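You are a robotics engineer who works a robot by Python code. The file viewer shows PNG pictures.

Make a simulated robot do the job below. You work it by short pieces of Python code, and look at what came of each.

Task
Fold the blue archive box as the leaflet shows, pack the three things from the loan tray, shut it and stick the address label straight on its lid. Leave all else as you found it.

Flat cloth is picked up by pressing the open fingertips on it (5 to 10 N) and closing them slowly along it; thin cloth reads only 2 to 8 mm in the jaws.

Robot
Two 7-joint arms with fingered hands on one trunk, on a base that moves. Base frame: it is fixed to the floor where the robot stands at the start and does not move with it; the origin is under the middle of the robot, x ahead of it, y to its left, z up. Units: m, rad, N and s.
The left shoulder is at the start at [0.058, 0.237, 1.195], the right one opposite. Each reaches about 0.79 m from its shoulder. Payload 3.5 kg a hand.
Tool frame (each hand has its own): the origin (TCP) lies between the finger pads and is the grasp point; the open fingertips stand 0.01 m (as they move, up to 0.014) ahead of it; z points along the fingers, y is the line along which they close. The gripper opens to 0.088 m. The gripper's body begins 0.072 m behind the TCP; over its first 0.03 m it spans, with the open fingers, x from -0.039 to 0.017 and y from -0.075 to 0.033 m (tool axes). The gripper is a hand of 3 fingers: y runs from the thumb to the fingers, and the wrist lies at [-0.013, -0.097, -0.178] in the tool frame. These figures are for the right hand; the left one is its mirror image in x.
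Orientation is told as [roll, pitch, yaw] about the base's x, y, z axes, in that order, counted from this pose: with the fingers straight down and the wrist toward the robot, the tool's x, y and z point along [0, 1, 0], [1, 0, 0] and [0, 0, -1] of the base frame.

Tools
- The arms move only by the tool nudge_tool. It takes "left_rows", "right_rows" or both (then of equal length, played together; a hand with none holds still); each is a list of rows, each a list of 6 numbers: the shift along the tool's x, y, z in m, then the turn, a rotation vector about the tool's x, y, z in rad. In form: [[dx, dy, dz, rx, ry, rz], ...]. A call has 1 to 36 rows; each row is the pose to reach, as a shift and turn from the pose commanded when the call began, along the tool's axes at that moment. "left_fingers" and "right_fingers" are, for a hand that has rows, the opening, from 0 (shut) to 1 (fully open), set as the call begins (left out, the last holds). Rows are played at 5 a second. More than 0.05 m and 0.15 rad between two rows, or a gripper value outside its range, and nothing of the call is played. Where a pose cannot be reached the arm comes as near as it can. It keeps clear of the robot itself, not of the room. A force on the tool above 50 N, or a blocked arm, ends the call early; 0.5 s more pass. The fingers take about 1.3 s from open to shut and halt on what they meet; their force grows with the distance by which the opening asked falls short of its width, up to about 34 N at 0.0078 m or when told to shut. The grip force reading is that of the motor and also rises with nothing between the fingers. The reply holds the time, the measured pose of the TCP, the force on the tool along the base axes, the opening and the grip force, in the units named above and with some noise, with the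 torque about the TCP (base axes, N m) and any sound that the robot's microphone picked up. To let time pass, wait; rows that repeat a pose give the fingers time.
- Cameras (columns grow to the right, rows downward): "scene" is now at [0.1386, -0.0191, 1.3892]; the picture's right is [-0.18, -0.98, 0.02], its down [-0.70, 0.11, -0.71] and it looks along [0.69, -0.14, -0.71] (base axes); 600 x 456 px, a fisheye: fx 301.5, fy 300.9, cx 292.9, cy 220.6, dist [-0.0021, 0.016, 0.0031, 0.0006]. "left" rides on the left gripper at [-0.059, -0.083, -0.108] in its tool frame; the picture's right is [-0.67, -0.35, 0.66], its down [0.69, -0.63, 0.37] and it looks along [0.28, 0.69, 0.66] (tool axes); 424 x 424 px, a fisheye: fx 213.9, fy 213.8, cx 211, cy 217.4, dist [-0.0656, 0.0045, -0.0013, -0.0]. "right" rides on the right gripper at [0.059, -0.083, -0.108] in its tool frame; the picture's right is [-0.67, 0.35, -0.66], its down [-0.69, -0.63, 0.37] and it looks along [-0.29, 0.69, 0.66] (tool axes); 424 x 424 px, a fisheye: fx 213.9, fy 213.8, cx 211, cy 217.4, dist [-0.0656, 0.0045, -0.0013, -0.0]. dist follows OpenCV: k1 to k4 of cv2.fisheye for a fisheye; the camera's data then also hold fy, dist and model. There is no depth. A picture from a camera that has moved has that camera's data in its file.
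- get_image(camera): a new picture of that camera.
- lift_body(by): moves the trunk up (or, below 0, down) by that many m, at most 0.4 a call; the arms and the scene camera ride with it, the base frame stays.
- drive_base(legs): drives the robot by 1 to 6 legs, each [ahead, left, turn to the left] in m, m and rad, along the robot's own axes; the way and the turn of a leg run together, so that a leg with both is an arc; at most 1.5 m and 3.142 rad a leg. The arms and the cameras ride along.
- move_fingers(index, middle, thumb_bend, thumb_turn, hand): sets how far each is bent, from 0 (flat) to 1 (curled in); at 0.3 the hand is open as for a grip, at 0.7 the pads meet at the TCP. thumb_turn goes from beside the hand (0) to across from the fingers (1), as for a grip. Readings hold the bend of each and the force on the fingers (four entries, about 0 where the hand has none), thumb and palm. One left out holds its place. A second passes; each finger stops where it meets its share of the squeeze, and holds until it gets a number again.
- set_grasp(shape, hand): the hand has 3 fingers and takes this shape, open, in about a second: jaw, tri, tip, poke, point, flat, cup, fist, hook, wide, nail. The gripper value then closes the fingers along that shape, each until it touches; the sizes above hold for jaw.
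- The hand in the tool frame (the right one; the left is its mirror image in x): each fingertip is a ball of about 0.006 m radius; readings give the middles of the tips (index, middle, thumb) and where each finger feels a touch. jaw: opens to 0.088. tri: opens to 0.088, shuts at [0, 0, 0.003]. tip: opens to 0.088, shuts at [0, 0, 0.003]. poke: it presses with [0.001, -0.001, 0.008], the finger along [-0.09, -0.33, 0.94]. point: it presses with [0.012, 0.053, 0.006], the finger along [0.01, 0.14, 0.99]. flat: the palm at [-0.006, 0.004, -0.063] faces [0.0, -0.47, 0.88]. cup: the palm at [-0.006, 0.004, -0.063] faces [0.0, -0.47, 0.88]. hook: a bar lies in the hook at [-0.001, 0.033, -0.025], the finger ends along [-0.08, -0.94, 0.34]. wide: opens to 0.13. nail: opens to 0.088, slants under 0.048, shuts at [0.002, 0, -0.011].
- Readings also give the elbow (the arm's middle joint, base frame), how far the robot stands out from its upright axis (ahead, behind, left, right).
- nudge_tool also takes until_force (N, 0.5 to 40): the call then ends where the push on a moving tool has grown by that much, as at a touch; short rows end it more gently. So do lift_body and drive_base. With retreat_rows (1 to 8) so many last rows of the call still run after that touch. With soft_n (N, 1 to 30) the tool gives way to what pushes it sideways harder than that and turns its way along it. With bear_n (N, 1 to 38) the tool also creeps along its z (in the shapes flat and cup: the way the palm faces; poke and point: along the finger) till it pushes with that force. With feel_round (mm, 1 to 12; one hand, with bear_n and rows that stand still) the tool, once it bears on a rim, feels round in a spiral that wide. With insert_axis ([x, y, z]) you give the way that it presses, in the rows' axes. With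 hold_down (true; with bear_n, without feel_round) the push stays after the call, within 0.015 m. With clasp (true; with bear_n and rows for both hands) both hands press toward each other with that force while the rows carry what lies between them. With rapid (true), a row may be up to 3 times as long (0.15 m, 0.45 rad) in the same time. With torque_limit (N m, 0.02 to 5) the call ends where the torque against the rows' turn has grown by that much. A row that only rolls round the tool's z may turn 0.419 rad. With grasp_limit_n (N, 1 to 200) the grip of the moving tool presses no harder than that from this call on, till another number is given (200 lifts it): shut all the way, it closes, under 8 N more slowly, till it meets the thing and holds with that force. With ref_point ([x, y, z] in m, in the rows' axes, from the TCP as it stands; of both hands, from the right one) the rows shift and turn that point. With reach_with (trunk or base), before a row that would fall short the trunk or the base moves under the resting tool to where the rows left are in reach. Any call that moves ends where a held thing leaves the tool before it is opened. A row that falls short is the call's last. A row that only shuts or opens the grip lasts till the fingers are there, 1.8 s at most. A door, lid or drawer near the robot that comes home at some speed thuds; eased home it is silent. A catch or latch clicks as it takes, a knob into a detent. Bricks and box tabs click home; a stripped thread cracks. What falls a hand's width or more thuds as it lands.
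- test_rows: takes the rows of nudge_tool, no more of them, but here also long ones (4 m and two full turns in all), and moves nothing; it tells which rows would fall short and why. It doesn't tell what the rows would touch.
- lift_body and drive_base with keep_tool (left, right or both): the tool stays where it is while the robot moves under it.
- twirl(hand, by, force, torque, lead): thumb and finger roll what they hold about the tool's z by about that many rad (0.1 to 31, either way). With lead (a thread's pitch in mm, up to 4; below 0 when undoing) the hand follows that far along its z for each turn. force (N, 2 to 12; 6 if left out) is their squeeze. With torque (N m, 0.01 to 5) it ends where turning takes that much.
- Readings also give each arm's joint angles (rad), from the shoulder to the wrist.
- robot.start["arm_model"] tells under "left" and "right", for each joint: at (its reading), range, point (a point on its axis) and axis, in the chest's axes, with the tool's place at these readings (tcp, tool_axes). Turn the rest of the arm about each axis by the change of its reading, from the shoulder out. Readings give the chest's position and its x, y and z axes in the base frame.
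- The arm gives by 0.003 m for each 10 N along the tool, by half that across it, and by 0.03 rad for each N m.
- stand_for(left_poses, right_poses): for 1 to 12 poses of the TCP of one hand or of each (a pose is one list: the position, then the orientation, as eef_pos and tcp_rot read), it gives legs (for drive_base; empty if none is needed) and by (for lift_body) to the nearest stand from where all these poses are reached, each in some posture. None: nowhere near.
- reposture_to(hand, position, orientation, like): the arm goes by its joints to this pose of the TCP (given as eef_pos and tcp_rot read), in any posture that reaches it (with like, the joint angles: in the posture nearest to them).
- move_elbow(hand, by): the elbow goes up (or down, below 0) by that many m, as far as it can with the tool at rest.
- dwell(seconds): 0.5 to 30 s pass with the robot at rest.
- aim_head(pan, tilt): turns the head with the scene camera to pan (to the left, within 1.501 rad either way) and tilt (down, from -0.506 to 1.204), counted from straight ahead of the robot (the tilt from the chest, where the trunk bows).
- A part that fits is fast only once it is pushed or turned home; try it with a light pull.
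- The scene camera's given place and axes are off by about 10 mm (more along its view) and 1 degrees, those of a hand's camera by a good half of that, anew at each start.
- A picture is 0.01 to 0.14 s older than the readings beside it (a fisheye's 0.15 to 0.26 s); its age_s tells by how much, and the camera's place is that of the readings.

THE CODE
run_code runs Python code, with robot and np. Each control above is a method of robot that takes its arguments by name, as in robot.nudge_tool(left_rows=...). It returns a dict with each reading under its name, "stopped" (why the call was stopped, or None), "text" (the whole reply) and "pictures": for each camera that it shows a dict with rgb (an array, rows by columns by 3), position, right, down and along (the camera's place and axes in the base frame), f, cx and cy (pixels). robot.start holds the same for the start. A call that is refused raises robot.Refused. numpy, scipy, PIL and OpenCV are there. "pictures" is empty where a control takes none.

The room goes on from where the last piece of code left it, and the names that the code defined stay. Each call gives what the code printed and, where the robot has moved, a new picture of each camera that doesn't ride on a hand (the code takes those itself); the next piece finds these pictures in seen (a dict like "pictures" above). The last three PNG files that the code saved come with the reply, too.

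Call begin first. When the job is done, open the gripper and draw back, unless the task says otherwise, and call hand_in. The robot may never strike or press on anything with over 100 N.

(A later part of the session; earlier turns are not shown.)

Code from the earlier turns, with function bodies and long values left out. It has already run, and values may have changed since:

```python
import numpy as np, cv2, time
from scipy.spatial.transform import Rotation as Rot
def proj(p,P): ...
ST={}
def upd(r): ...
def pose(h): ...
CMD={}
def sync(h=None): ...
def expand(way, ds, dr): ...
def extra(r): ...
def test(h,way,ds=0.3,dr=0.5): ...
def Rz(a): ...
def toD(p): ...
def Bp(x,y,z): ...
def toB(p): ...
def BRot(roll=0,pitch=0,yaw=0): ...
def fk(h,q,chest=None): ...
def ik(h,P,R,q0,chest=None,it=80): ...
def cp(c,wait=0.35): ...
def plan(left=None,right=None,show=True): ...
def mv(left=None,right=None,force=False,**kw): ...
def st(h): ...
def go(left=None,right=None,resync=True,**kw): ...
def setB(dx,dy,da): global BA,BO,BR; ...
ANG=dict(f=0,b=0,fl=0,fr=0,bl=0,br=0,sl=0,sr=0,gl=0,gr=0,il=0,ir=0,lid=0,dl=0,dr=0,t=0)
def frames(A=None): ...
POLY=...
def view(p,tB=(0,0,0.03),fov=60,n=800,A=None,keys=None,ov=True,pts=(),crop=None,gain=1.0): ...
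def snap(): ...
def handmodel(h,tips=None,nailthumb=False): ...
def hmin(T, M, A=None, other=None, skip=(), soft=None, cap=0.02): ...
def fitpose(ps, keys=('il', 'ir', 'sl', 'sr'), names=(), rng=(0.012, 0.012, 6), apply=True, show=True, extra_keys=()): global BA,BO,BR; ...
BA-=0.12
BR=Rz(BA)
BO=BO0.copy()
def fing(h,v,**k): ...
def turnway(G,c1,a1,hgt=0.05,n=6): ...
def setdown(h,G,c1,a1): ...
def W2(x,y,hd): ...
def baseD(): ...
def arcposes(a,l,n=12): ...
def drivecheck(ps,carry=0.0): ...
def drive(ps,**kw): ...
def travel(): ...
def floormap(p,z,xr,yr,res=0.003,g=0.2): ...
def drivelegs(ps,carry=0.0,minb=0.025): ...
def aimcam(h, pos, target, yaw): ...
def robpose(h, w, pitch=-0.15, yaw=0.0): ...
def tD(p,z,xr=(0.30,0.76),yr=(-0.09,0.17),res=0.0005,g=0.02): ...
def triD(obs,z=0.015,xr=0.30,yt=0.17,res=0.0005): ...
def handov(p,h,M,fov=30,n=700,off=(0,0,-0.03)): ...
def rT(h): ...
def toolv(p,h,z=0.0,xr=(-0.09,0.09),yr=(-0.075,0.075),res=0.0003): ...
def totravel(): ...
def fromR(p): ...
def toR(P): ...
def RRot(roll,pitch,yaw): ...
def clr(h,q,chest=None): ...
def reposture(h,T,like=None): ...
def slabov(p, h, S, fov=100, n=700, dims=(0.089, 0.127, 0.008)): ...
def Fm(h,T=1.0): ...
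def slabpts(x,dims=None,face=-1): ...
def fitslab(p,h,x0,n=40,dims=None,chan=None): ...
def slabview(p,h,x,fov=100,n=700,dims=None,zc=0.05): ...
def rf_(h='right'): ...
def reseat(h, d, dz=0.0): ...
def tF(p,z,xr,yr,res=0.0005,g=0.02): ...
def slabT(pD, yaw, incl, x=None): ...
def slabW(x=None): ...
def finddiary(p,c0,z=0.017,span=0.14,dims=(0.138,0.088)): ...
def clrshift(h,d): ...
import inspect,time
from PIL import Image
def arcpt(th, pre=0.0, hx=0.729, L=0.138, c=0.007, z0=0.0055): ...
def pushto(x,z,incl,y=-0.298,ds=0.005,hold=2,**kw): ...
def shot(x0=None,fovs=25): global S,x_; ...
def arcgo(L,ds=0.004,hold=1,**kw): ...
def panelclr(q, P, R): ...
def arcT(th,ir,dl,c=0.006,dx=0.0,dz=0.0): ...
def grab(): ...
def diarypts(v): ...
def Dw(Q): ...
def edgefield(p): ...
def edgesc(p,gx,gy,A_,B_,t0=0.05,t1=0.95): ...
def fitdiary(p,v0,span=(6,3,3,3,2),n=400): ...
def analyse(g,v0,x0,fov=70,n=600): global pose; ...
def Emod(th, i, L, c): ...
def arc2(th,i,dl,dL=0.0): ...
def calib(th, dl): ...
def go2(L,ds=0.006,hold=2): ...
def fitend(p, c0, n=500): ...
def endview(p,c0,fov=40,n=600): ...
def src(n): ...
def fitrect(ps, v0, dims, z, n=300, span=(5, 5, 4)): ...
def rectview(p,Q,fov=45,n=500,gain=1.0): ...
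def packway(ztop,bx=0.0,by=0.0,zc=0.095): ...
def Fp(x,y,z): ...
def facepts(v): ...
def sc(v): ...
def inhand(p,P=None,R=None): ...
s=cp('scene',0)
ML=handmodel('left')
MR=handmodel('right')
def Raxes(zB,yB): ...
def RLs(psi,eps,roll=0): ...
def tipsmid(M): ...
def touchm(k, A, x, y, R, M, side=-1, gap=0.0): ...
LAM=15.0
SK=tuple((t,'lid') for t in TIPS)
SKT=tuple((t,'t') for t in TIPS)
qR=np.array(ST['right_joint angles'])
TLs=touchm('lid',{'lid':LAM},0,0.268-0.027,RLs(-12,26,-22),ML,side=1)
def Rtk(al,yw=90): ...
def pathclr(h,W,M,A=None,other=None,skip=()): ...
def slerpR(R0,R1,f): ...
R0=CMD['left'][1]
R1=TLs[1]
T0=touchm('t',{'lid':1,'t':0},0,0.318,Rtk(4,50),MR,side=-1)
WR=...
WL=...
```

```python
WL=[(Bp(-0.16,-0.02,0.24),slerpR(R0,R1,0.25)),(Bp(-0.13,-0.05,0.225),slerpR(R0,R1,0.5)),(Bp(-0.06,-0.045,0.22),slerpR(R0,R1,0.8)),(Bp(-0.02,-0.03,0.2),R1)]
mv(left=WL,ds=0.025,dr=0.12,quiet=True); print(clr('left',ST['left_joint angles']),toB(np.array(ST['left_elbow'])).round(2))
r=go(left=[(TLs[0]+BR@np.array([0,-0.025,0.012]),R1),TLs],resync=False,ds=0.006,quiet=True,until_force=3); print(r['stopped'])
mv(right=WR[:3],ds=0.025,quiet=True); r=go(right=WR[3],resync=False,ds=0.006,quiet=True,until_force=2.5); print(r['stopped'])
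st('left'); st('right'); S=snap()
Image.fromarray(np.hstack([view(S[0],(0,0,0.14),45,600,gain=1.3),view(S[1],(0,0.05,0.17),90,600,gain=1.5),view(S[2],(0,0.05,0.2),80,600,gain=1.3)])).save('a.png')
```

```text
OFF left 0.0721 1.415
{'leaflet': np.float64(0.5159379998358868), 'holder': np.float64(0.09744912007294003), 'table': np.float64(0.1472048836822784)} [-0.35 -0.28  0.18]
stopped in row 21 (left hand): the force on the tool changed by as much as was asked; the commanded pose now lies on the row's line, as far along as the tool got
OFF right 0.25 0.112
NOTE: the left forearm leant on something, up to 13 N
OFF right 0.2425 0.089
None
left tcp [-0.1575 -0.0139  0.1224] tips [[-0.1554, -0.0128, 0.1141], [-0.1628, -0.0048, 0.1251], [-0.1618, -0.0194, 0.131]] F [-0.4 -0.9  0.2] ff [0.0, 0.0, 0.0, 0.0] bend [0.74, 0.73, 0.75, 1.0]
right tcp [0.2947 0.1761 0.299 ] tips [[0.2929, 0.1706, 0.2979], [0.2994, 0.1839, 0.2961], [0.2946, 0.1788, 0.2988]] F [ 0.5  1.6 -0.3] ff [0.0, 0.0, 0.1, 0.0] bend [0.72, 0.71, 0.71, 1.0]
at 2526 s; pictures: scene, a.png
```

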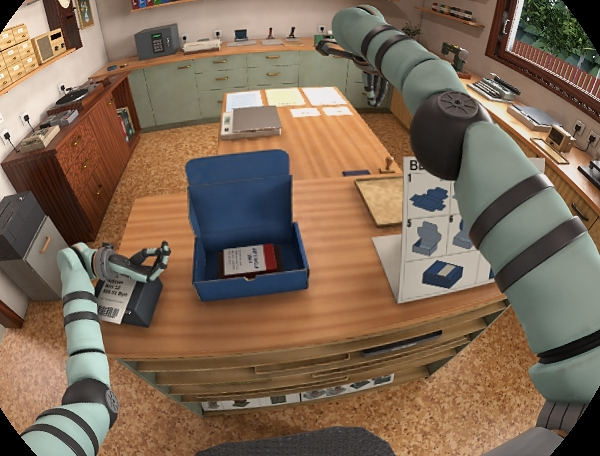

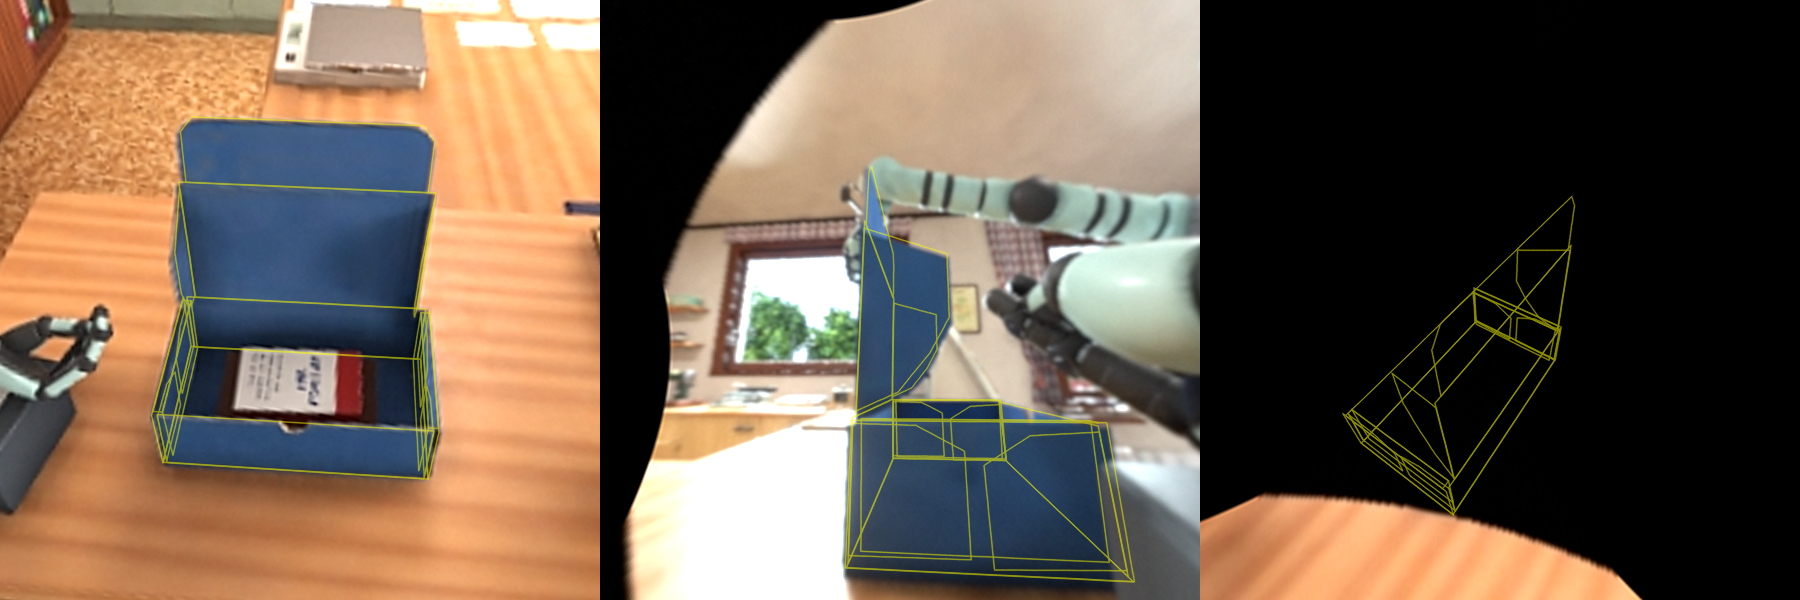

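```python
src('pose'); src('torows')
import subprocess
print(subprocess.run("grep -n -E '(^|[^A-Za-z_])(R0|R1|T0)=' h*.py | head -20",shell=True,capture_output=True,text=True).stdout[:1500])
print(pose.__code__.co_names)
print(ST['text'][:1500])
```

```text
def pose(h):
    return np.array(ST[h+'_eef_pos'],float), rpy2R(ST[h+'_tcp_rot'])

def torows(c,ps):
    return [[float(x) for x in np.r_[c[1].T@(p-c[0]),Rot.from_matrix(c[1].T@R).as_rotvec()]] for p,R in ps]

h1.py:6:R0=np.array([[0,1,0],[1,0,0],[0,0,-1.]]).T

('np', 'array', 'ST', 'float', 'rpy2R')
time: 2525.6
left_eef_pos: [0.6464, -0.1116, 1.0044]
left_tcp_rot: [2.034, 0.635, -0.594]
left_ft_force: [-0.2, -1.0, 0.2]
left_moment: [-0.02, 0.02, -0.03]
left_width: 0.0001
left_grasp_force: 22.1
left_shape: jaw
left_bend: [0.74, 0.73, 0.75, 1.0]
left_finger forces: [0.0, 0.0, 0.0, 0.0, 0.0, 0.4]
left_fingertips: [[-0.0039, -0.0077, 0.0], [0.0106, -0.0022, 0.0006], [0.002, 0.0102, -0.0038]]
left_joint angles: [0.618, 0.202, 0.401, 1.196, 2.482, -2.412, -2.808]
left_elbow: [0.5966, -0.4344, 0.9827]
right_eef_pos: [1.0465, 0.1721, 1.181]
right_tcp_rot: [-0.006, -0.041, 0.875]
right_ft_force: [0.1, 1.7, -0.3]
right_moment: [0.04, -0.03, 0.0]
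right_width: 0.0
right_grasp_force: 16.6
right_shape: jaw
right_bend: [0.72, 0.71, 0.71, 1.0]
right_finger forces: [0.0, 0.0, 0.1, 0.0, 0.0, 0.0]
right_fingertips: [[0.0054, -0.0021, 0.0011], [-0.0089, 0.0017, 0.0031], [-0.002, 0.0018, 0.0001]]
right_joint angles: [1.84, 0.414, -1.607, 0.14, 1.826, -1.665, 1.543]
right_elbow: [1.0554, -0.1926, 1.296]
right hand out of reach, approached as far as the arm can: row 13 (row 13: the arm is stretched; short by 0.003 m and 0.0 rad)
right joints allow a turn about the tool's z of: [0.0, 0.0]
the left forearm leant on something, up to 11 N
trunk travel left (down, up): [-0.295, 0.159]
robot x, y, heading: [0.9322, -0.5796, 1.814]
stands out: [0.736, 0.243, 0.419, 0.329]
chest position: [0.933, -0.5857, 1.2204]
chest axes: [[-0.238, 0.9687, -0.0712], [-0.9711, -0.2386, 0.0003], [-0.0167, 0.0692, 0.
at 2526 s; pictures: none, as the robot has not moved
```

```python
R0=np.array([[0,1,0],[1,0,0],[0,0,-1.]]).T
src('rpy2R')
import types
used={}
def names(co):
    out=set(co.co_names)
    for c_ in co.co_consts:
        if isinstance(c_,types.CodeType): out|=names(c_)
    return out
for k_,f_ in list(globals().items()):
    if isinstance(f_,types.FunctionType) and f_.__globals__ is globals():
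        for n_ in names(f_.__code__):
            if n_ in globals() and not callable(globals()[n_]) and not isinstance(globals()[n_],types.ModuleType): used.setdefault(n_,[]).append(k_)
print({k:(v[:2]) for k,v in used.items()})
sync(); P,R=pose('left'); q_=np.array(ST['left_joint angles']); Pf,Rf,pts,ax=fk('left',q_)
print('fk check',np.linalg.norm(Pf-P).round(4),Rot.from_matrix(Rf.T@R).magnitude().round(3),[toB(p).round(3).tolist() for p in pts[3:]],'cam',toB(P+R@[-0.059,-0.083,-0.108]).round(3))
print(test('left',[(P+[0,0,0.09],R)],0.02,0.1).split('\n')[0][:300])
```

```text
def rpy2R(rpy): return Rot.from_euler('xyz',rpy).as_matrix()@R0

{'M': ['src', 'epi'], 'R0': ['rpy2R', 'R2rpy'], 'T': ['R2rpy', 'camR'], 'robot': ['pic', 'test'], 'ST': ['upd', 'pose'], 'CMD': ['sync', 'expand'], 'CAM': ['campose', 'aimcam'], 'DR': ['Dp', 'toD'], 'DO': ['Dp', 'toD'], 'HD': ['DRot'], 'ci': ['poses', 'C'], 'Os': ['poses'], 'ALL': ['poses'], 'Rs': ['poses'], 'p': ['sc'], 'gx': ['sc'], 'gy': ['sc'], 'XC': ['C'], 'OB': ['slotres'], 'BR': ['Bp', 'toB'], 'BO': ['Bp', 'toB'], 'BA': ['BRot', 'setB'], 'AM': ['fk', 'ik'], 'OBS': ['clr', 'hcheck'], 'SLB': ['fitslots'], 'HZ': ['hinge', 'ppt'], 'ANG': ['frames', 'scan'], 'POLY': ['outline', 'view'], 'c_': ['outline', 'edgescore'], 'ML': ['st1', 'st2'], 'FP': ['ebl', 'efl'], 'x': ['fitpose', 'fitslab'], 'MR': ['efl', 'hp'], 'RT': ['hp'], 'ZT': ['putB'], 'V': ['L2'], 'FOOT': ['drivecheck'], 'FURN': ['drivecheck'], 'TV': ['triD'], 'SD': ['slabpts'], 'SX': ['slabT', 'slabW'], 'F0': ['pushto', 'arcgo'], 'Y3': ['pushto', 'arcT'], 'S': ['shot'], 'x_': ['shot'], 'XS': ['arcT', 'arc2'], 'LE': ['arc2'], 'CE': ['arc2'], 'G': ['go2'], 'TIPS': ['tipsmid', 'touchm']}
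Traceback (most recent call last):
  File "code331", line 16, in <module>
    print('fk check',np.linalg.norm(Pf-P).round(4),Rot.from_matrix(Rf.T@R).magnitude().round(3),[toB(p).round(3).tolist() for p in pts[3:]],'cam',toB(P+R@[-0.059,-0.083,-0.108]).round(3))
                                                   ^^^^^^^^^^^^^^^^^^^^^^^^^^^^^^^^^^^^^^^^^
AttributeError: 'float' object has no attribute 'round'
at 2526 s; pictures: none, as the robot has not moved
```

```python
_TOOL0=np.array([[0,1,0],[1,0,0],[0,0,-1.]]).T
def rpy2R(rpy,_K=_TOOL0.copy()): return Rot.from_euler('xyz',rpy).as_matrix()@_K
def R2rpy(R,_K=_TOOL0.copy()): return Rot.from_matrix(R@_K.T).as_euler('xyz')
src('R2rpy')
sync()
for h in ('left','right'):
    P,R=pose(h); q_=np.array(ST[h+'_joint angles']); Pf,Rf,pts,ax=fk(h,q_)
    print(h,'fk check',round(float(np.linalg.norm(Pf-P)),4),round(float(Rot.from_matrix(Rf.T@R).magnitude()),3),[toB(p).round(3).tolist() for p in pts[3:]])
P,R=pose('left'); print('cam',toB(P+R@[-0.059,-0.083,-0.108]).round(3),(BR.T@R).round(2).tolist())
print(test('left',[(P+[0,0,0.09],R)],0.02,0.1).split('\n')[0][:300])
```

```text
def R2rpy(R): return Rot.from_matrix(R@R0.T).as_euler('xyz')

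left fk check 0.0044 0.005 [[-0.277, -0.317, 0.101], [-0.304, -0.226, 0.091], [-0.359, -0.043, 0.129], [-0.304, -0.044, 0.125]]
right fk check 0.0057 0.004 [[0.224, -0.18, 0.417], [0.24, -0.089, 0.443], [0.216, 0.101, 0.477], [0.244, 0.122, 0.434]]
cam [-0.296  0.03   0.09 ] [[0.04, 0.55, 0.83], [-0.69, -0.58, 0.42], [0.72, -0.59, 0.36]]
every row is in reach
at 2528 s; pictures: scene
```

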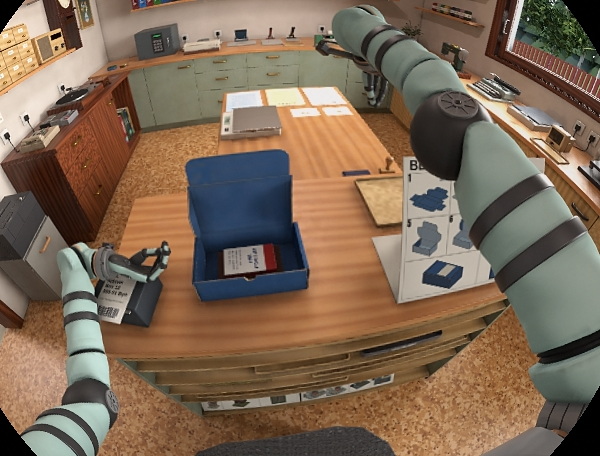

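```python
r=upd(robot.lift_body(by=0.08)); sync(); print(r['stopped'],extra(r))
print([toB(p).round(3).tolist() for p in fk('left',np.array(ST['left_joint angles']))[2][3:]],toB(pose('left')[0]).round(3),ST['left_joint angles'],ST['right_joint angles'])
```

```text
None the left forearm leant on something, up to 9 N / the right hand was carried 0.013 m aside
[[-0.304, -0.325, 0.194], [-0.326, -0.233, 0.178], [-0.359, -0.043, 0.205], [-0.305, -0.044, 0.201]] [-0.157 -0.013  0.203] [0.595, 0.307, 0.213, 1.089, 2.499, -2.211, -2.997] [1.84, 0.44, -1.611, 0.194, 1.824, -1.674, 1.573]
at 2532 s; pictures: scene
```

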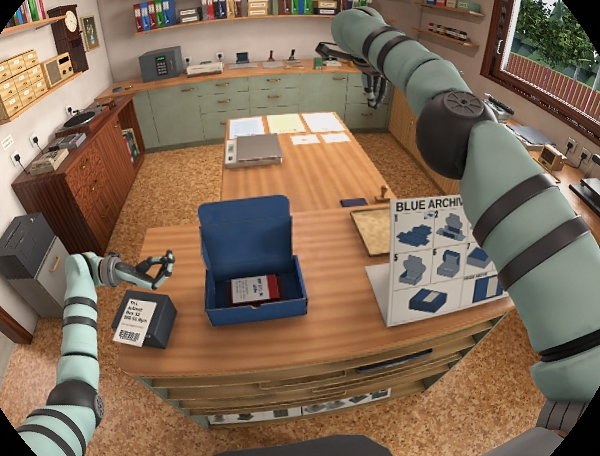

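```python
s_old=s; s2=cp('scene',0)
a=np.asarray(tD(s_old,0.072,(-0.42,-0.16),(-0.32,-0.04),0.0005,0.02)); b=np.asarray(tD(s2,0.072,(-0.42,-0.16),(-0.32,-0.04),0.0005,0.02))
Image.fromarray(np.hstack([a,b])).save('a.png'); print(toD(np.array(s_old['position'])).round(3),toD(np.array(s2['position'])).round(3))
```

```text
[-0.026 -0.645  0.481] [ 0.006 -0.549  0.624]
at 2534 s; pictures: a.png
```

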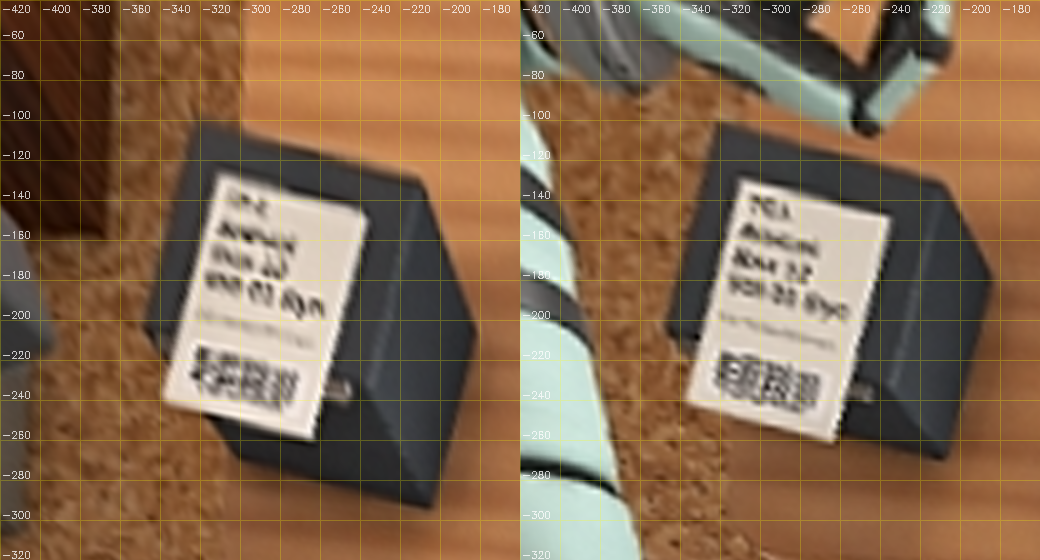

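```python
RLs_=TLs[1]; Rc=pose('left')[1]
WL=[(Bp(-0.16,-0.02,0.27),slerpR(Rc,RLs_,0.15)),(Bp(-0.13,-0.03,0.29),slerpR(Rc,RLs_,0.55)),(Bp(-0.08,-0.04,0.27),RLs_)]
WR=[(Bp(0.24,0.10,0.35),Rtk(0,40)),(Bp(0.19,0.06,0.32),Rtk(0,35)),(Bp(0.16,0.05,0.30),Rtk(0,35))]
ML=handmodel('left'); print(pathclr('left',WL,ML),pathclr('right',WR,MR)); plan(left=WL,right=WR)
print(test('left',WL,0.03,0.14).split('\n')[0][:300]); print(test('right',WR,0.03,0.14).split('\n')[0][:300])
```

```text
(0.02, None, 0, 28) (0.02, None, 0, 41)
left {'ik': 0.0, 'leaflet': 0.331, 'holder': 0.071, 'table': 0.139} q [-0.03 -0.36 -0.14  2.05  0.82 -0.63 -2.9 ] elbow [-0.11 -0.5   0.13]
right {'ik': 0.0, 'leaflet': 0.135, 'holder': 0.441, 'table': 0.349} q [ 1.53  1.01 -1.33  1.48  1.87 -1.08  0.54] elbow [ 0.41 -0.24  0.48]
arm-arm 0.239
left hand would fall short: row 8 (row 8: the arm would meet the robot's body; short by 0.005 m and 0.052 rad; another posture of the arm reaches the last pose; with reach_with the robot looks for a place from which the rows are in reach)
every row is in reach
at 2536 s; pictures: scene
```

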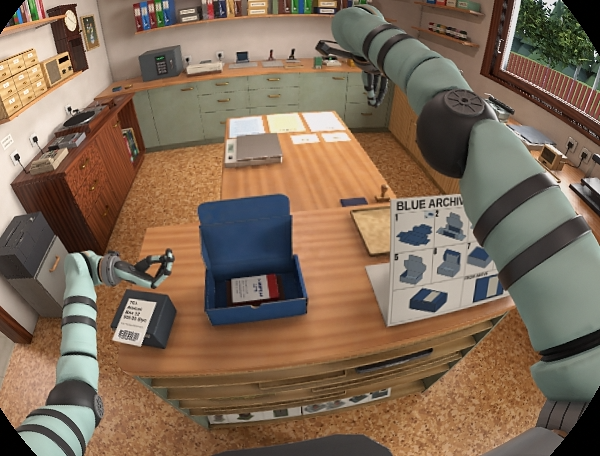

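```python
go(right=WR,ds=0.025,quiet=True); print(toB(pose('right')[0]).round(3))
Rv_=BRot(0,0,0); rv=Rot.from_matrix(Rc.T@Rv_).as_rotvec(); print(np.linalg.norm(rv))
def viaR(R0_,rv,f): return R0_@Rot.from_rotvec(rv*f).as_matrix()
for name,rvv in (('short',rv),('long',rv*(1-2*np.pi/np.linalg.norm(rv)))):
    WL=[(Bp(-0.17,-0.02,0.27),Rc)]+[(Bp(-0.17-0.03*f,-0.02+0.02*f,0.27+0.03*f),viaR(Rc,rvv,f)) for f in np.linspace(0.1,1,10)]
    print(name,pathclr('left',WL,ML)); plan(left=WL); print(test('left',WL,0.05,0.5).split('\n')[0][:300])
```

```text
[0.159 0.048 0.298]
3.02065322152268
short (0.02, None, 0, 69)
left {'ik': 0.222, 'leaflet': 0.377, 'holder': 0.088, 'table': 0.147} q [ 1.51  0.86 -1.32  2.38  2.09 -2.82 -2.96] elbow [-0.36 -0.23  0.46]
arm-arm 0.184
left hand would fall short: row 5, 6, 7, 8, 9, 10, 11, 12 (row 5: joint 5, 6, 7 at its end (1 is at the shoulder); short by 0.002 m and 0.105 rad; another posture of the arm reaches the last pose; with reach_with the robot looks for a place from which the rows are in reach)
long (0.02, None, 0, 69)
left {'ik': 0.0, 'leaflet': 0.411, 'holder': 0.088, 'table': 0.147} q [ 1.11 -0.36  0.72  1.8   0.28 -2.32  0.35] elbow [-0.09 -0.27  0.28]
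arm-arm 0.262
every row is in reach
at 2545 s; pictures: scene
```

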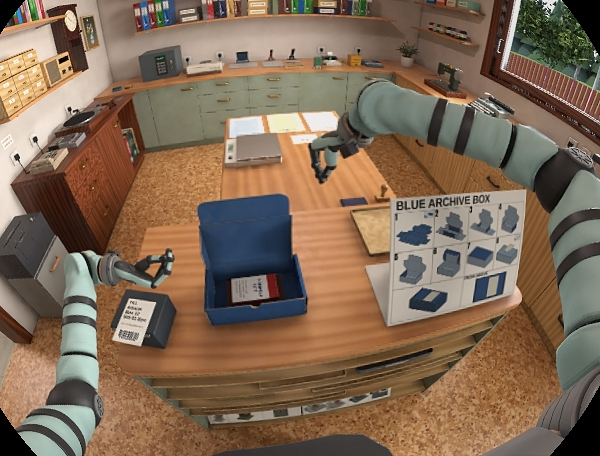

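```python
rvv=rv*(1-2*np.pi/np.linalg.norm(rv))
WL=[(Bp(-0.17,-0.02,0.27),Rc)]+[(Bp(-0.17-0.03*f,-0.02+0.02*f,0.27+0.03*f),viaR(Rc,rvv,f)) for f in np.linspace(0.1,1,10)]
mv(left=WL[:6],ds=0.025,dr=0.13,quiet=True); print(toB(pose('left')[0]).round(3),clr('left',ST['left_joint angles']))
mv(left=WL[6:],ds=0.025,dr=0.13,quiet=True); print(toB(pose('left')[0]).round(3),ST['left_joint angles'])
r=upd(robot.lift_body(by=-0.08,keep_tool='right')); sync(); print(r['stopped'],extra(r),toB(pose('left')[0]).round(3),toB(pose('right')[0]).round(3),toB(np.array(ST['left_elbow'])).round(2))
fing('left',0.1,hold=2,quiet=True); fing('left',0.0,hold=3,quiet=True,grasp_limit_n=12); rf_('left'); ML=handmodel('left')
Ra=pose('left')[1]; TLs=touchm('lid',{'lid':LAM},0,0.268-0.027,RLs(-12,26,-22),ML,side=1); Rb=TLs[1]
WL=[(Bp(-0.16,-0.02,0.24),slerpR(Ra,Rb,0.25)),(Bp(-0.13,-0.05,0.225),slerpR(Ra,Rb,0.5)),(Bp(-0.06,-0.045,0.22),slerpR(Ra,Rb,0.8)),(Bp(-0.02,-0.03,0.2),Rb)]
WL2=[(TLs[0]+BR@np.array([0,-0.025,0.012]),Rb),TLs]
print(pathclr('left',WL+WL2,ML)); plan(left=WL+WL2); print(test('left',WL+WL2,0.03,0.14).split('\n')[0][:300])
```

```text
[-0.185 -0.012  0.285] {'leaflet': np.float64(0.4477182143047857), 'holder': np.float64(0.1364328820857638), 'table': np.float64(0.19138161310273766)}
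[-0.201  0.001  0.299] [0.869, 0.208, 0.093, 1.789, 1.213, -2.595, 1.21]
None  [-0.199  0.001  0.221] [0.162 0.048 0.299] [-0.15 -0.25  0.17]
[[-0.0054, -0.004, 0.0003], [0.0088, 0.0001, 0.0013], [0.0012, 0.0082, -0.0024]] [0.73, 0.72, 0.74, 1.0] [0.  0.  0.1] 0.0 11.9
(0.0144, 'cam-f', 54, 55)
left {'ik': 0.0, 'leaflet': 0.248, 'holder': 0.08, 'table': 0.08} q [ 1.22  0.58 -1.58  1.73 -0.34 -1.38  0.29] elbow [-0.31 -0.22  0.24]
arm-arm 0.225
every row is in reach
at 2563 s; pictures: scene
```

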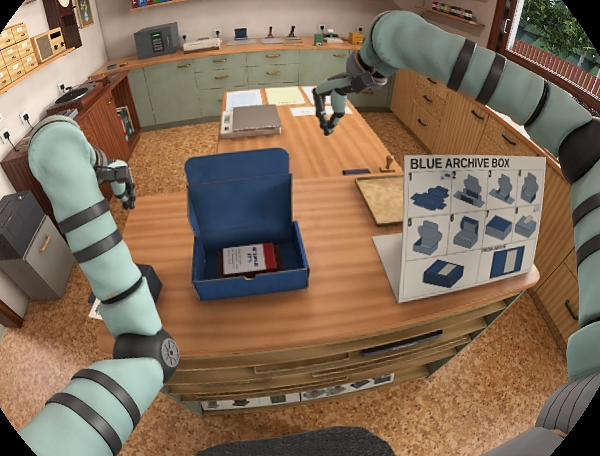

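```python
go(left=(None,None),right=(None,None),lf=0.25,rf=0.25,hold=3,resync=False,quiet=True); go(left=(None,None),right=(None,None),lf=0.03,rf=0.03,hold=4,resync=False,quiet=True); rf_('left'); rf_('right')
ML=handmodel('left'); MR=handmodel('right'); TLs=touchm('lid',{'lid':LAM},0,0.268-0.027,RLs(-12,26,-22),ML,side=1); WL2=[(TLs[0]+BR@np.array([0,-0.025,0.012]),Rb),TLs]
print(hmin(TLs,ML,{'lid':LAM,'t':100},skip=SK+(('ix','lid'),('md','lid'),('th','lid'))))
r=mv(left=WL,ds=0.025,dr=0.12,quiet=True); e_=np.linalg.norm(pose('left')[0]-WL[-1][0]); print(round(e_,4),clr('left',ST['left_joint angles']),toB(np.array(ST['left_elbow'])).round(2))
if e_<0.006:
    r=go(left=WL2,resync=False,ds=0.006,quiet=True,until_force=3); print(r['stopped'],extra(r))
st('left')
```

```text
[[-0.0049, 0.008, 0.0045], [0.009, 0.0076, 0.0029], [0.0001, -0.0077, 0.0017]] [0.68, 0.69, 0.68, 1.0] [0.  0.1 0. ] 0.0026 0.0
[[0.0046, 0.0066, 0.002], [-0.0089, 0.008, 0.0028], [-0.0007, -0.0075, 0.0026]] [0.69, 0.69, 0.68, 1.0] [0.1 0.  0.1] 0.0045 0.1
(np.float64(0.006287479533728524), 'thenar-t')
0.0024 {'leaflet': np.float64(0.26874721900734927), 'holder': np.float64(0.10455545861188645), 'table': np.float64(0.11267600765249776)} [-0.34 -0.23  0.25]
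None left joints allow a turn about the tool's z of: [2.793, -1.92]
left tcp [-0.0023  0.0295  0.1656] tips [[0.0017, 0.0379, 0.1608], [0.0079, 0.0319, 0.1718], [-0.0093, 0.0283, 0.169]] F [ 0.3 -0.1  0.5] ff [0.0, 0.0, 0.0, 0.0] bend [0.68, 0.69, 0.68, 1.0]
at 2577 s; pictures: scene
```

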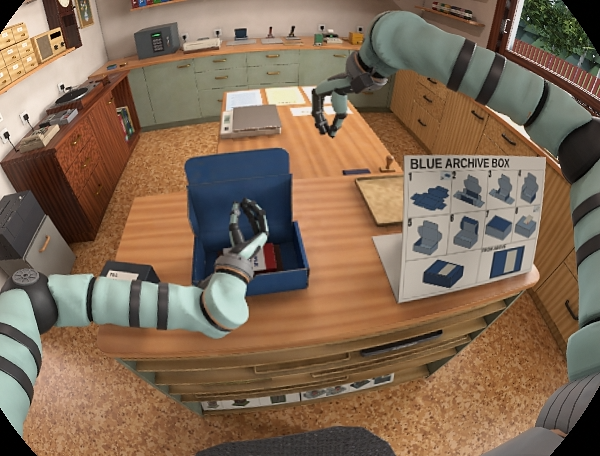

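```python
def TK(l,t,al,rho=0.05,yw=50,gap=0.0): return touchm('t',{'lid':l,'t':t},0,0.268+rho,Rtk(al,yw),MR,side=-1,gap=gap)
Tq=TK(1,0,4)
WR=[(Tq[0]+BR@np.array([0.12,0.025,0.04]),Tq[1]),(Tq[0]+BR@np.array([0.03,0.02,0.04]),Tq[1])]; WR2=(Tq[0]+BR@np.array([0,0.012,0.0]),Tq[1])
print(pathclr('right',WR+[WR2],MR)); mv(right=WR,ds=0.025,quiet=True); r=go(right=WR2,resync=False,ds=0.006,quiet=True,until_force=2.5); print(r['stopped'],np.linalg.norm(pose('right')[0]-WR2[0]).round(4))
FL0=Fm('left',0.6); FR0=np.array(ST['right_ft_force'])
def FF(): return ((np.array(ST['left_ft_force'])-FL0)@BR).round(1),((np.array(ST['right_ft_force'])-FR0)@BR).round(1)
for L_ in ([(1,0,4),(8,2,4),(15,5,4)],[(15,15,3),(15,30,2)]):
    r=go(right=[TK(*a) for a in L_],resync=False,ds=0.005,quiet=True,hold=3,until_force=9); print(L_[-1],r['stopped'],FF(),ST['left_finger forces'],ST['right_finger forces'])
S=snap(); A_={'lid':15,'t':30}
Image.fromarray(np.hstack([view(S[0],(0,0,0.14),45,600,gain=1.3,A=A_),view(S[1],(0,0.03,0.19),100,600,gain=1.5,A=A_),view(S[2],(0,0.03,0.19),90,600,gain=1.3,A=A_)])).save('a.png')
```

```text
(0.008, 'th-t', 27, 28)
None 0.0023
(15, 5, 4) None (array([ 1.2, -0.9, -0.3]), array([0.5, 2.4, 0.4])) [2.4, 0.0, 0.0, 0.1, 0.0, 0.0] [0.0, 0.1, 0.1, 0.0, 2.3, 0.0]
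(15, 30, 2) None (array([ 0.2, -3.9,  0.3]), array([-0.3,  4.3,  0.8])) [5.3, 0.1, 0.1, 0.0, 0.2, 0.1] [0.0, 0.0, 0.0, 0.0, 4.1, 0.1]
at 2588 s; pictures: scene, a.png
```

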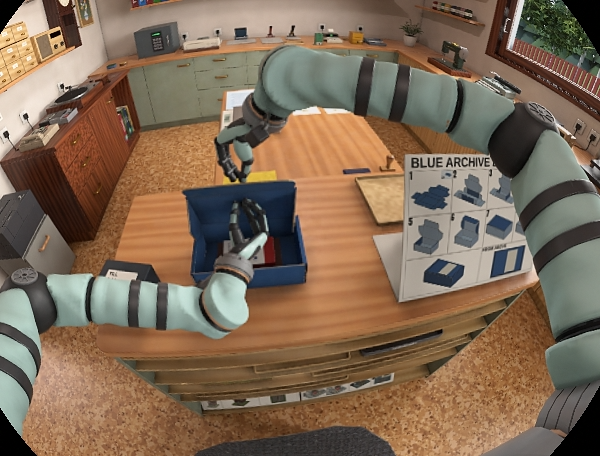

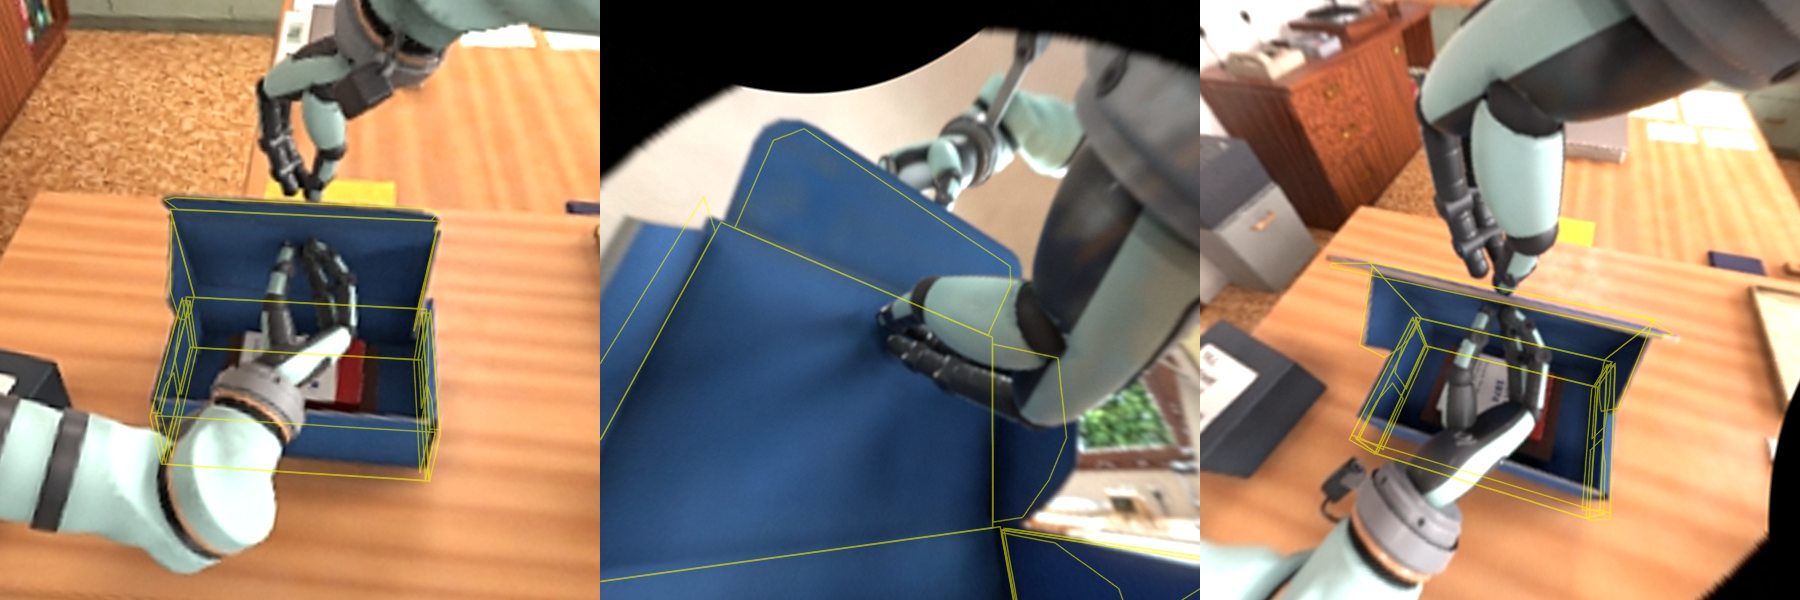

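```python
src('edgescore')
setB(0,0.016,0); ANG['lid']=24.0; ANG['t']=20.0
fitpose([S[0],S[2]],keys=('il','ir','sl','sr','f'),rng=(0.008,0.008,3))
fitpose(S,keys=('il','ir','sl','sr','f'),names=('lid','t'),rng=(0.002,0.002,1),extra_keys=('lid','t','dl','dr'))
Image.fromarray(np.hstack([view(S[0],(0,-0.02,0.12),45,600,gain=1.3),view(S[1],(0,0.0,0.15),110,600,gain=1.5),view(S[2],(0,0.0,0.14),80,600,gain=1.3)])).save('a.png'); print(toD(BO).round(4),BA-0.265)
```

```text
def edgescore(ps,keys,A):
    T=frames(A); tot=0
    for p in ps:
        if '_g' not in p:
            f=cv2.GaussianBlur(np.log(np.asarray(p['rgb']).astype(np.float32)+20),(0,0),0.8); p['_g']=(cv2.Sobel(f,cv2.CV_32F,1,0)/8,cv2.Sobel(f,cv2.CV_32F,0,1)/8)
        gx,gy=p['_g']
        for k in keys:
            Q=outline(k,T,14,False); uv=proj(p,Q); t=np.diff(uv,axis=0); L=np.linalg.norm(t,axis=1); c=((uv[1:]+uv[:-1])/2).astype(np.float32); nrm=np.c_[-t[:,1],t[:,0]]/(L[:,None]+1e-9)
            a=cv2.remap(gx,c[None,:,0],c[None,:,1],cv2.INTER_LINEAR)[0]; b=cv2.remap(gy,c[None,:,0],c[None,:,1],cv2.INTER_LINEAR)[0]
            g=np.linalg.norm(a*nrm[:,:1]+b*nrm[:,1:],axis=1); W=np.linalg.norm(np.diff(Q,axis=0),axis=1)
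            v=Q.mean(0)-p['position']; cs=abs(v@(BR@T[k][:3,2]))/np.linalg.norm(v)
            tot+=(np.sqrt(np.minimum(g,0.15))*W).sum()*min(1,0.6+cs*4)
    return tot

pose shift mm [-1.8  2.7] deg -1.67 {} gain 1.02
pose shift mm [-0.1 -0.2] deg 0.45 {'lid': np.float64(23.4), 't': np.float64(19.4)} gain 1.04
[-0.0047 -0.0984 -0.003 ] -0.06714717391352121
at 2588 s; pictures: a.png
```

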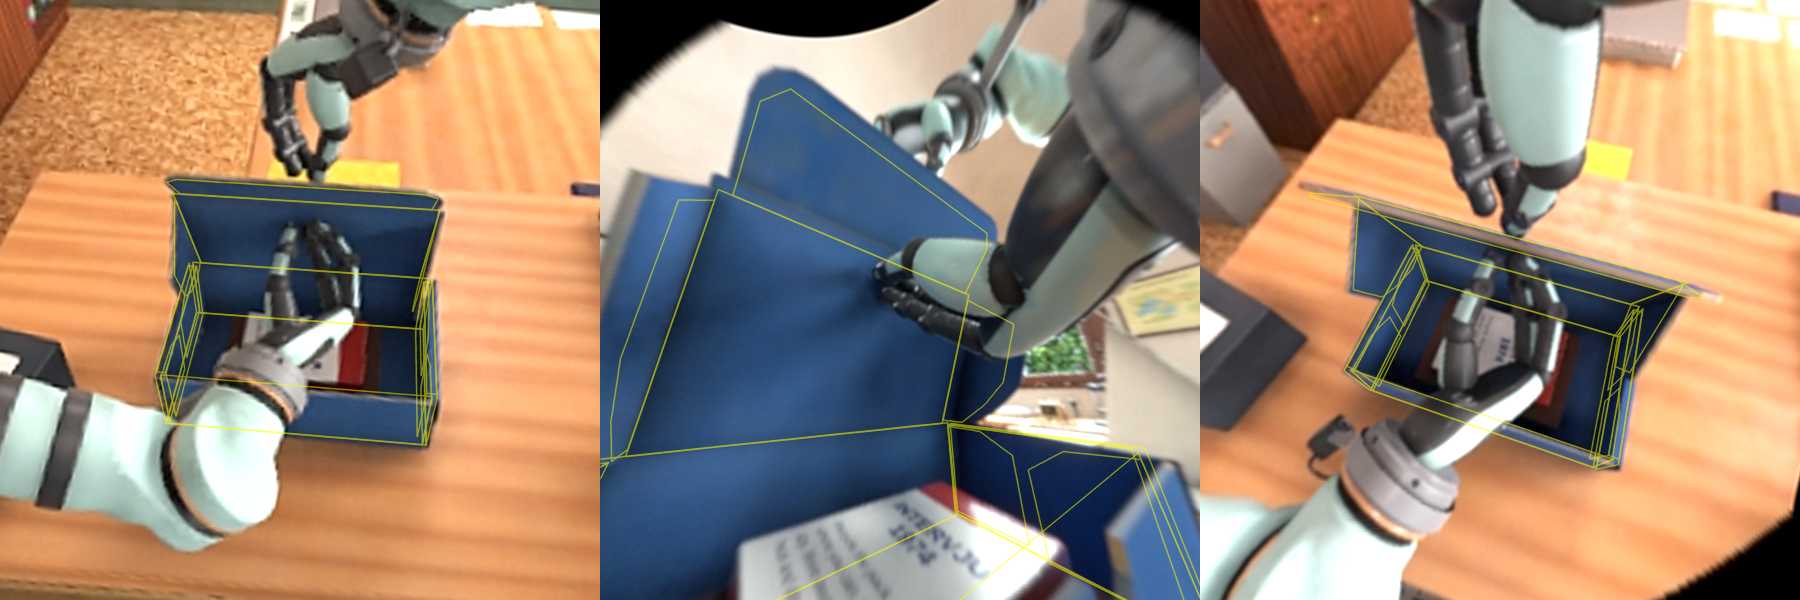

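```python
ANG['lid']=23.0
print(toB(pose('right')[0]).round(4),[toB(TK(23,t,2)[0]).round(4).tolist() for t in (20,30,45,60)],toB(pose('left')[0]).round(4))
print(hmin(pose('left'),ML,{'lid':23,'t':60},skip=SK+(('ix','lid'),('md','lid'),('th','lid'))),hmin(pose('left'),ML,{'lid':23,'t':80},skip=SK+(('ix','lid'),('md','lid'),('th','lid'))))
for L_ in ([(22,30,1),(22,42,0)],[(21,52,-2),(20,62,-4)]):
    r=go(right=[TK(*a) for a in L_],resync=False,ds=0.004,quiet=True,hold=3,until_force=9); print(L_[-1],r['stopped'],FF(),ST['left_finger forces'],ST['right_finger forces'])
S=snap(); ANG['lid']=21.0; ANG['t']=60.0
fitpose([S[0],S[2]],keys=('il','ir','sl','sr','f'),rng=(0.01,0.01,3))
fitpose(S,keys=('il','ir','sl','sr','f'),names=('lid','t'),rng=(0.002,0.002,1),extra_keys=('lid','t','dl','dr'))
Image.fromarray(np.hstack([view(S[0],(0,-0.02,0.12),45,600,gain=1.3),view(S[1],(0,0.0,0.15),110,600,gain=1.5),view(S[2],(0,0.0,0.14),80,600,gain=1.3)])).save('a.png'); print(toD(BO).round(4),BA-0.265)
```

```text
[ 0.0029 -0.0114  0.2439] [[0.0007, -0.0092, 0.2385], [0.0007, -0.0173, 0.2328], [0.0007, -0.0271, 0.2216], [0.0007, -0.0332, 0.2079]] [-0.0006  0.0078  0.164 ]
(np.float64(0.01414596012145395), 'mdtip-t') (np.float64(0.011167324545528517), 'mdtip-t')
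(22, 42, 0) None (array([ 0.6, -2.8, -2.5]), array([1.7, 4. , 1.7])) [1.7, 3.6, 0.0, 0.1, 0.0, 0.0] [0.0, 0.0, 0.0, 0.1, 4.6, 0.0]
(20, 62, -4) None (array([ 0.7, -1.9, -1.6]), array([0.8, 2.7, 2.6])) [0.0, 4.1, 0.1, 0.0, 0.0, 0.1] [0.1, 0.0, 0.1, 0.1, 3.9, 0.1]
pose shift mm [-0.6  8.1] deg -0.67 {} gain 1.11
pose shift mm [-0.1 -2.8] deg 0.48 {'lid': np.float64(23.2), 't': np.float64(61.1)} gain 1.09
[-0.0051 -0.0931 -0.003 ] -0.07045302105971851
at 2593 s; pictures: scene, a.png
```

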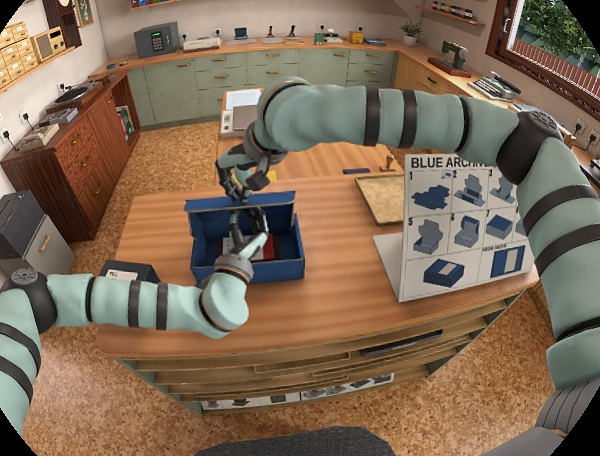

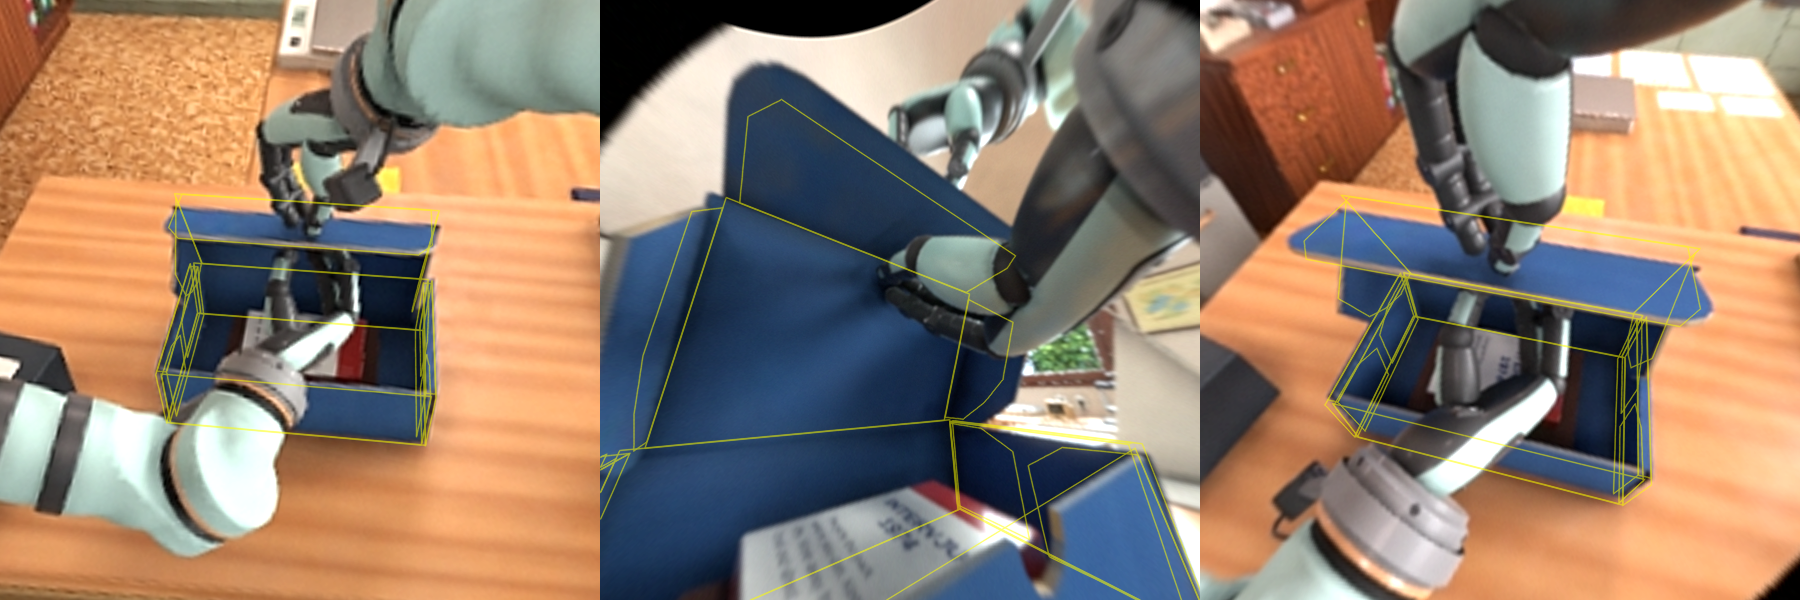

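```python
open('h37.py','a').write('''
def fitbox(ps,v0=None,span=(3,10,2,2,10,14),n=500,apply=True,tilt=True,keys=('t','lid','dl','dr','f','gl','gr')):
    # v: dx,dy (mm), yaw, tip (deg, about the front bottom edge), lid, t
    global BO,BA,BR
    from scipy.optimize import minimize
    E=[edgefield(p) for p in ps]; v0=np.array([0,0,0,0,ANG['lid'],ANG['t']] if v0 is None else v0,float); Bo,Br=BO.copy(),BR.copy()
    def segs(v):
        F=frames({'lid':v[4],'t':v[5]}); out=[]; Rt=Rot.from_euler('x',np.radians(v[3] if tilt else 0)).as_matrix(); Ry=Rz(np.radians(v[2])); o=np.array([0,-0.0675,0])
        for k in keys:
            Pl=np.array(POLY[k],float)*0.001; Q=np.c_[Pl,np.zeros(len(Pl)),np.ones(len(Pl))]@F[k].T; Q=((Q[:,:3]-o)@Rt.T+o)@Ry.T+[v[0]*0.001,v[1]*0.001,0]; Q=Q@Br.T+Bo
            for a in range(len(Q)):
                b=(a+1)%len(Q); l=np.linalg.norm(Q[b]-Q[a])
                if l>0.12: m=(Q[a]+Q[b])/2; out+=[(Q[a],m),(m,Q[b])]
                elif l>0.03: out.append((Q[a],Q[b]))
        return np.array(out)
    tt=np.linspace(0.06,0.94,12)[None,:,None]
    def sc(v):
        Sg=segs(v); Pn=Sg[:,:1]+(Sg[:,1:]-Sg[:,:1])*tt; tot=0
        for p,(gx,gy) in zip(ps,E):
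            uv=proj(p,Pn.reshape(-1,3)).reshape(len(Sg),-1,2); t=np.diff(uv,axis=1); L=np.linalg.norm(t,axis=2,keepdims=True); c=((uv[:,1:]+uv[:,:-1])/2).astype(np.float32); nr=np.dstack([-t[...,1],t[...,0]])/(L+1e-9)
            A=cv2.remap(gx,c[...,0],c[...,1],cv2.INTER_LINEAR); B=cv2.remap(gy,c[...,0],c[...,1],cv2.INTER_LINEAR)
            tot+=(np.linalg.norm((A*nr[...,:1]+B*nr[...,1:]).mean(1),axis=1)**0.6*np.minimum(1,L.sum((1,2))/25)).sum()
        return -tot+(0.5*v[3]**2 if v[3]<0 else 0)
    rs=np.random.RandomState(2); cand=sorted([v0]+[v0+rs.uniform(-1,1,6)*span for i in range(n)],key=sc); best=None
    for c in cand[:4]:
        s=minimize(sc,c,method='Nelder-Mead',options=dict(initial_simplex=np.vstack([c,c+1.5*np.eye(6)]),maxfev=350,xatol=0.15,fatol=1e-3))
        if best is None or s.fun<best.fun: best=s
    v=best.x; print('fitbox',v.round(1),round(best.fun/sc(v0),2))
    if apply: setB(v[0]*0.001,v[1]*0.001,np.radians(v[2])); ANG['lid']=float(v[4]); ANG['t']=float(v[5])
    return v
def three(S,fl=110,fr=80,zc=0.13): Image.fromarray(np.hstack([view(S[0],(0,-0.02,zc-0.01),45,600,gain=1.3),view(S[1],(0,0.0,zc+0.02),fl,600,gain=1.5),view(S[2],(0,0.0,zc+0.01),fr,600,gain=1.3)])).save('a.png')
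''')
exec(open('h37.py').read())
t0_=time.time(); v=fitbox(S,[0,3,0,0.5,29,47]); print(time.time()-t0_); three(S); print(toD(BO).round(4),BA-0.265)
```

```text
fitbox [-0.5  0.3  0.1  1.1 27.4 44.2] 1.1
3.2331790924072266
[-0.0056 -0.0928 -0.003 ] -0.06899017678940472
at 2593 s; pictures: a.png
```

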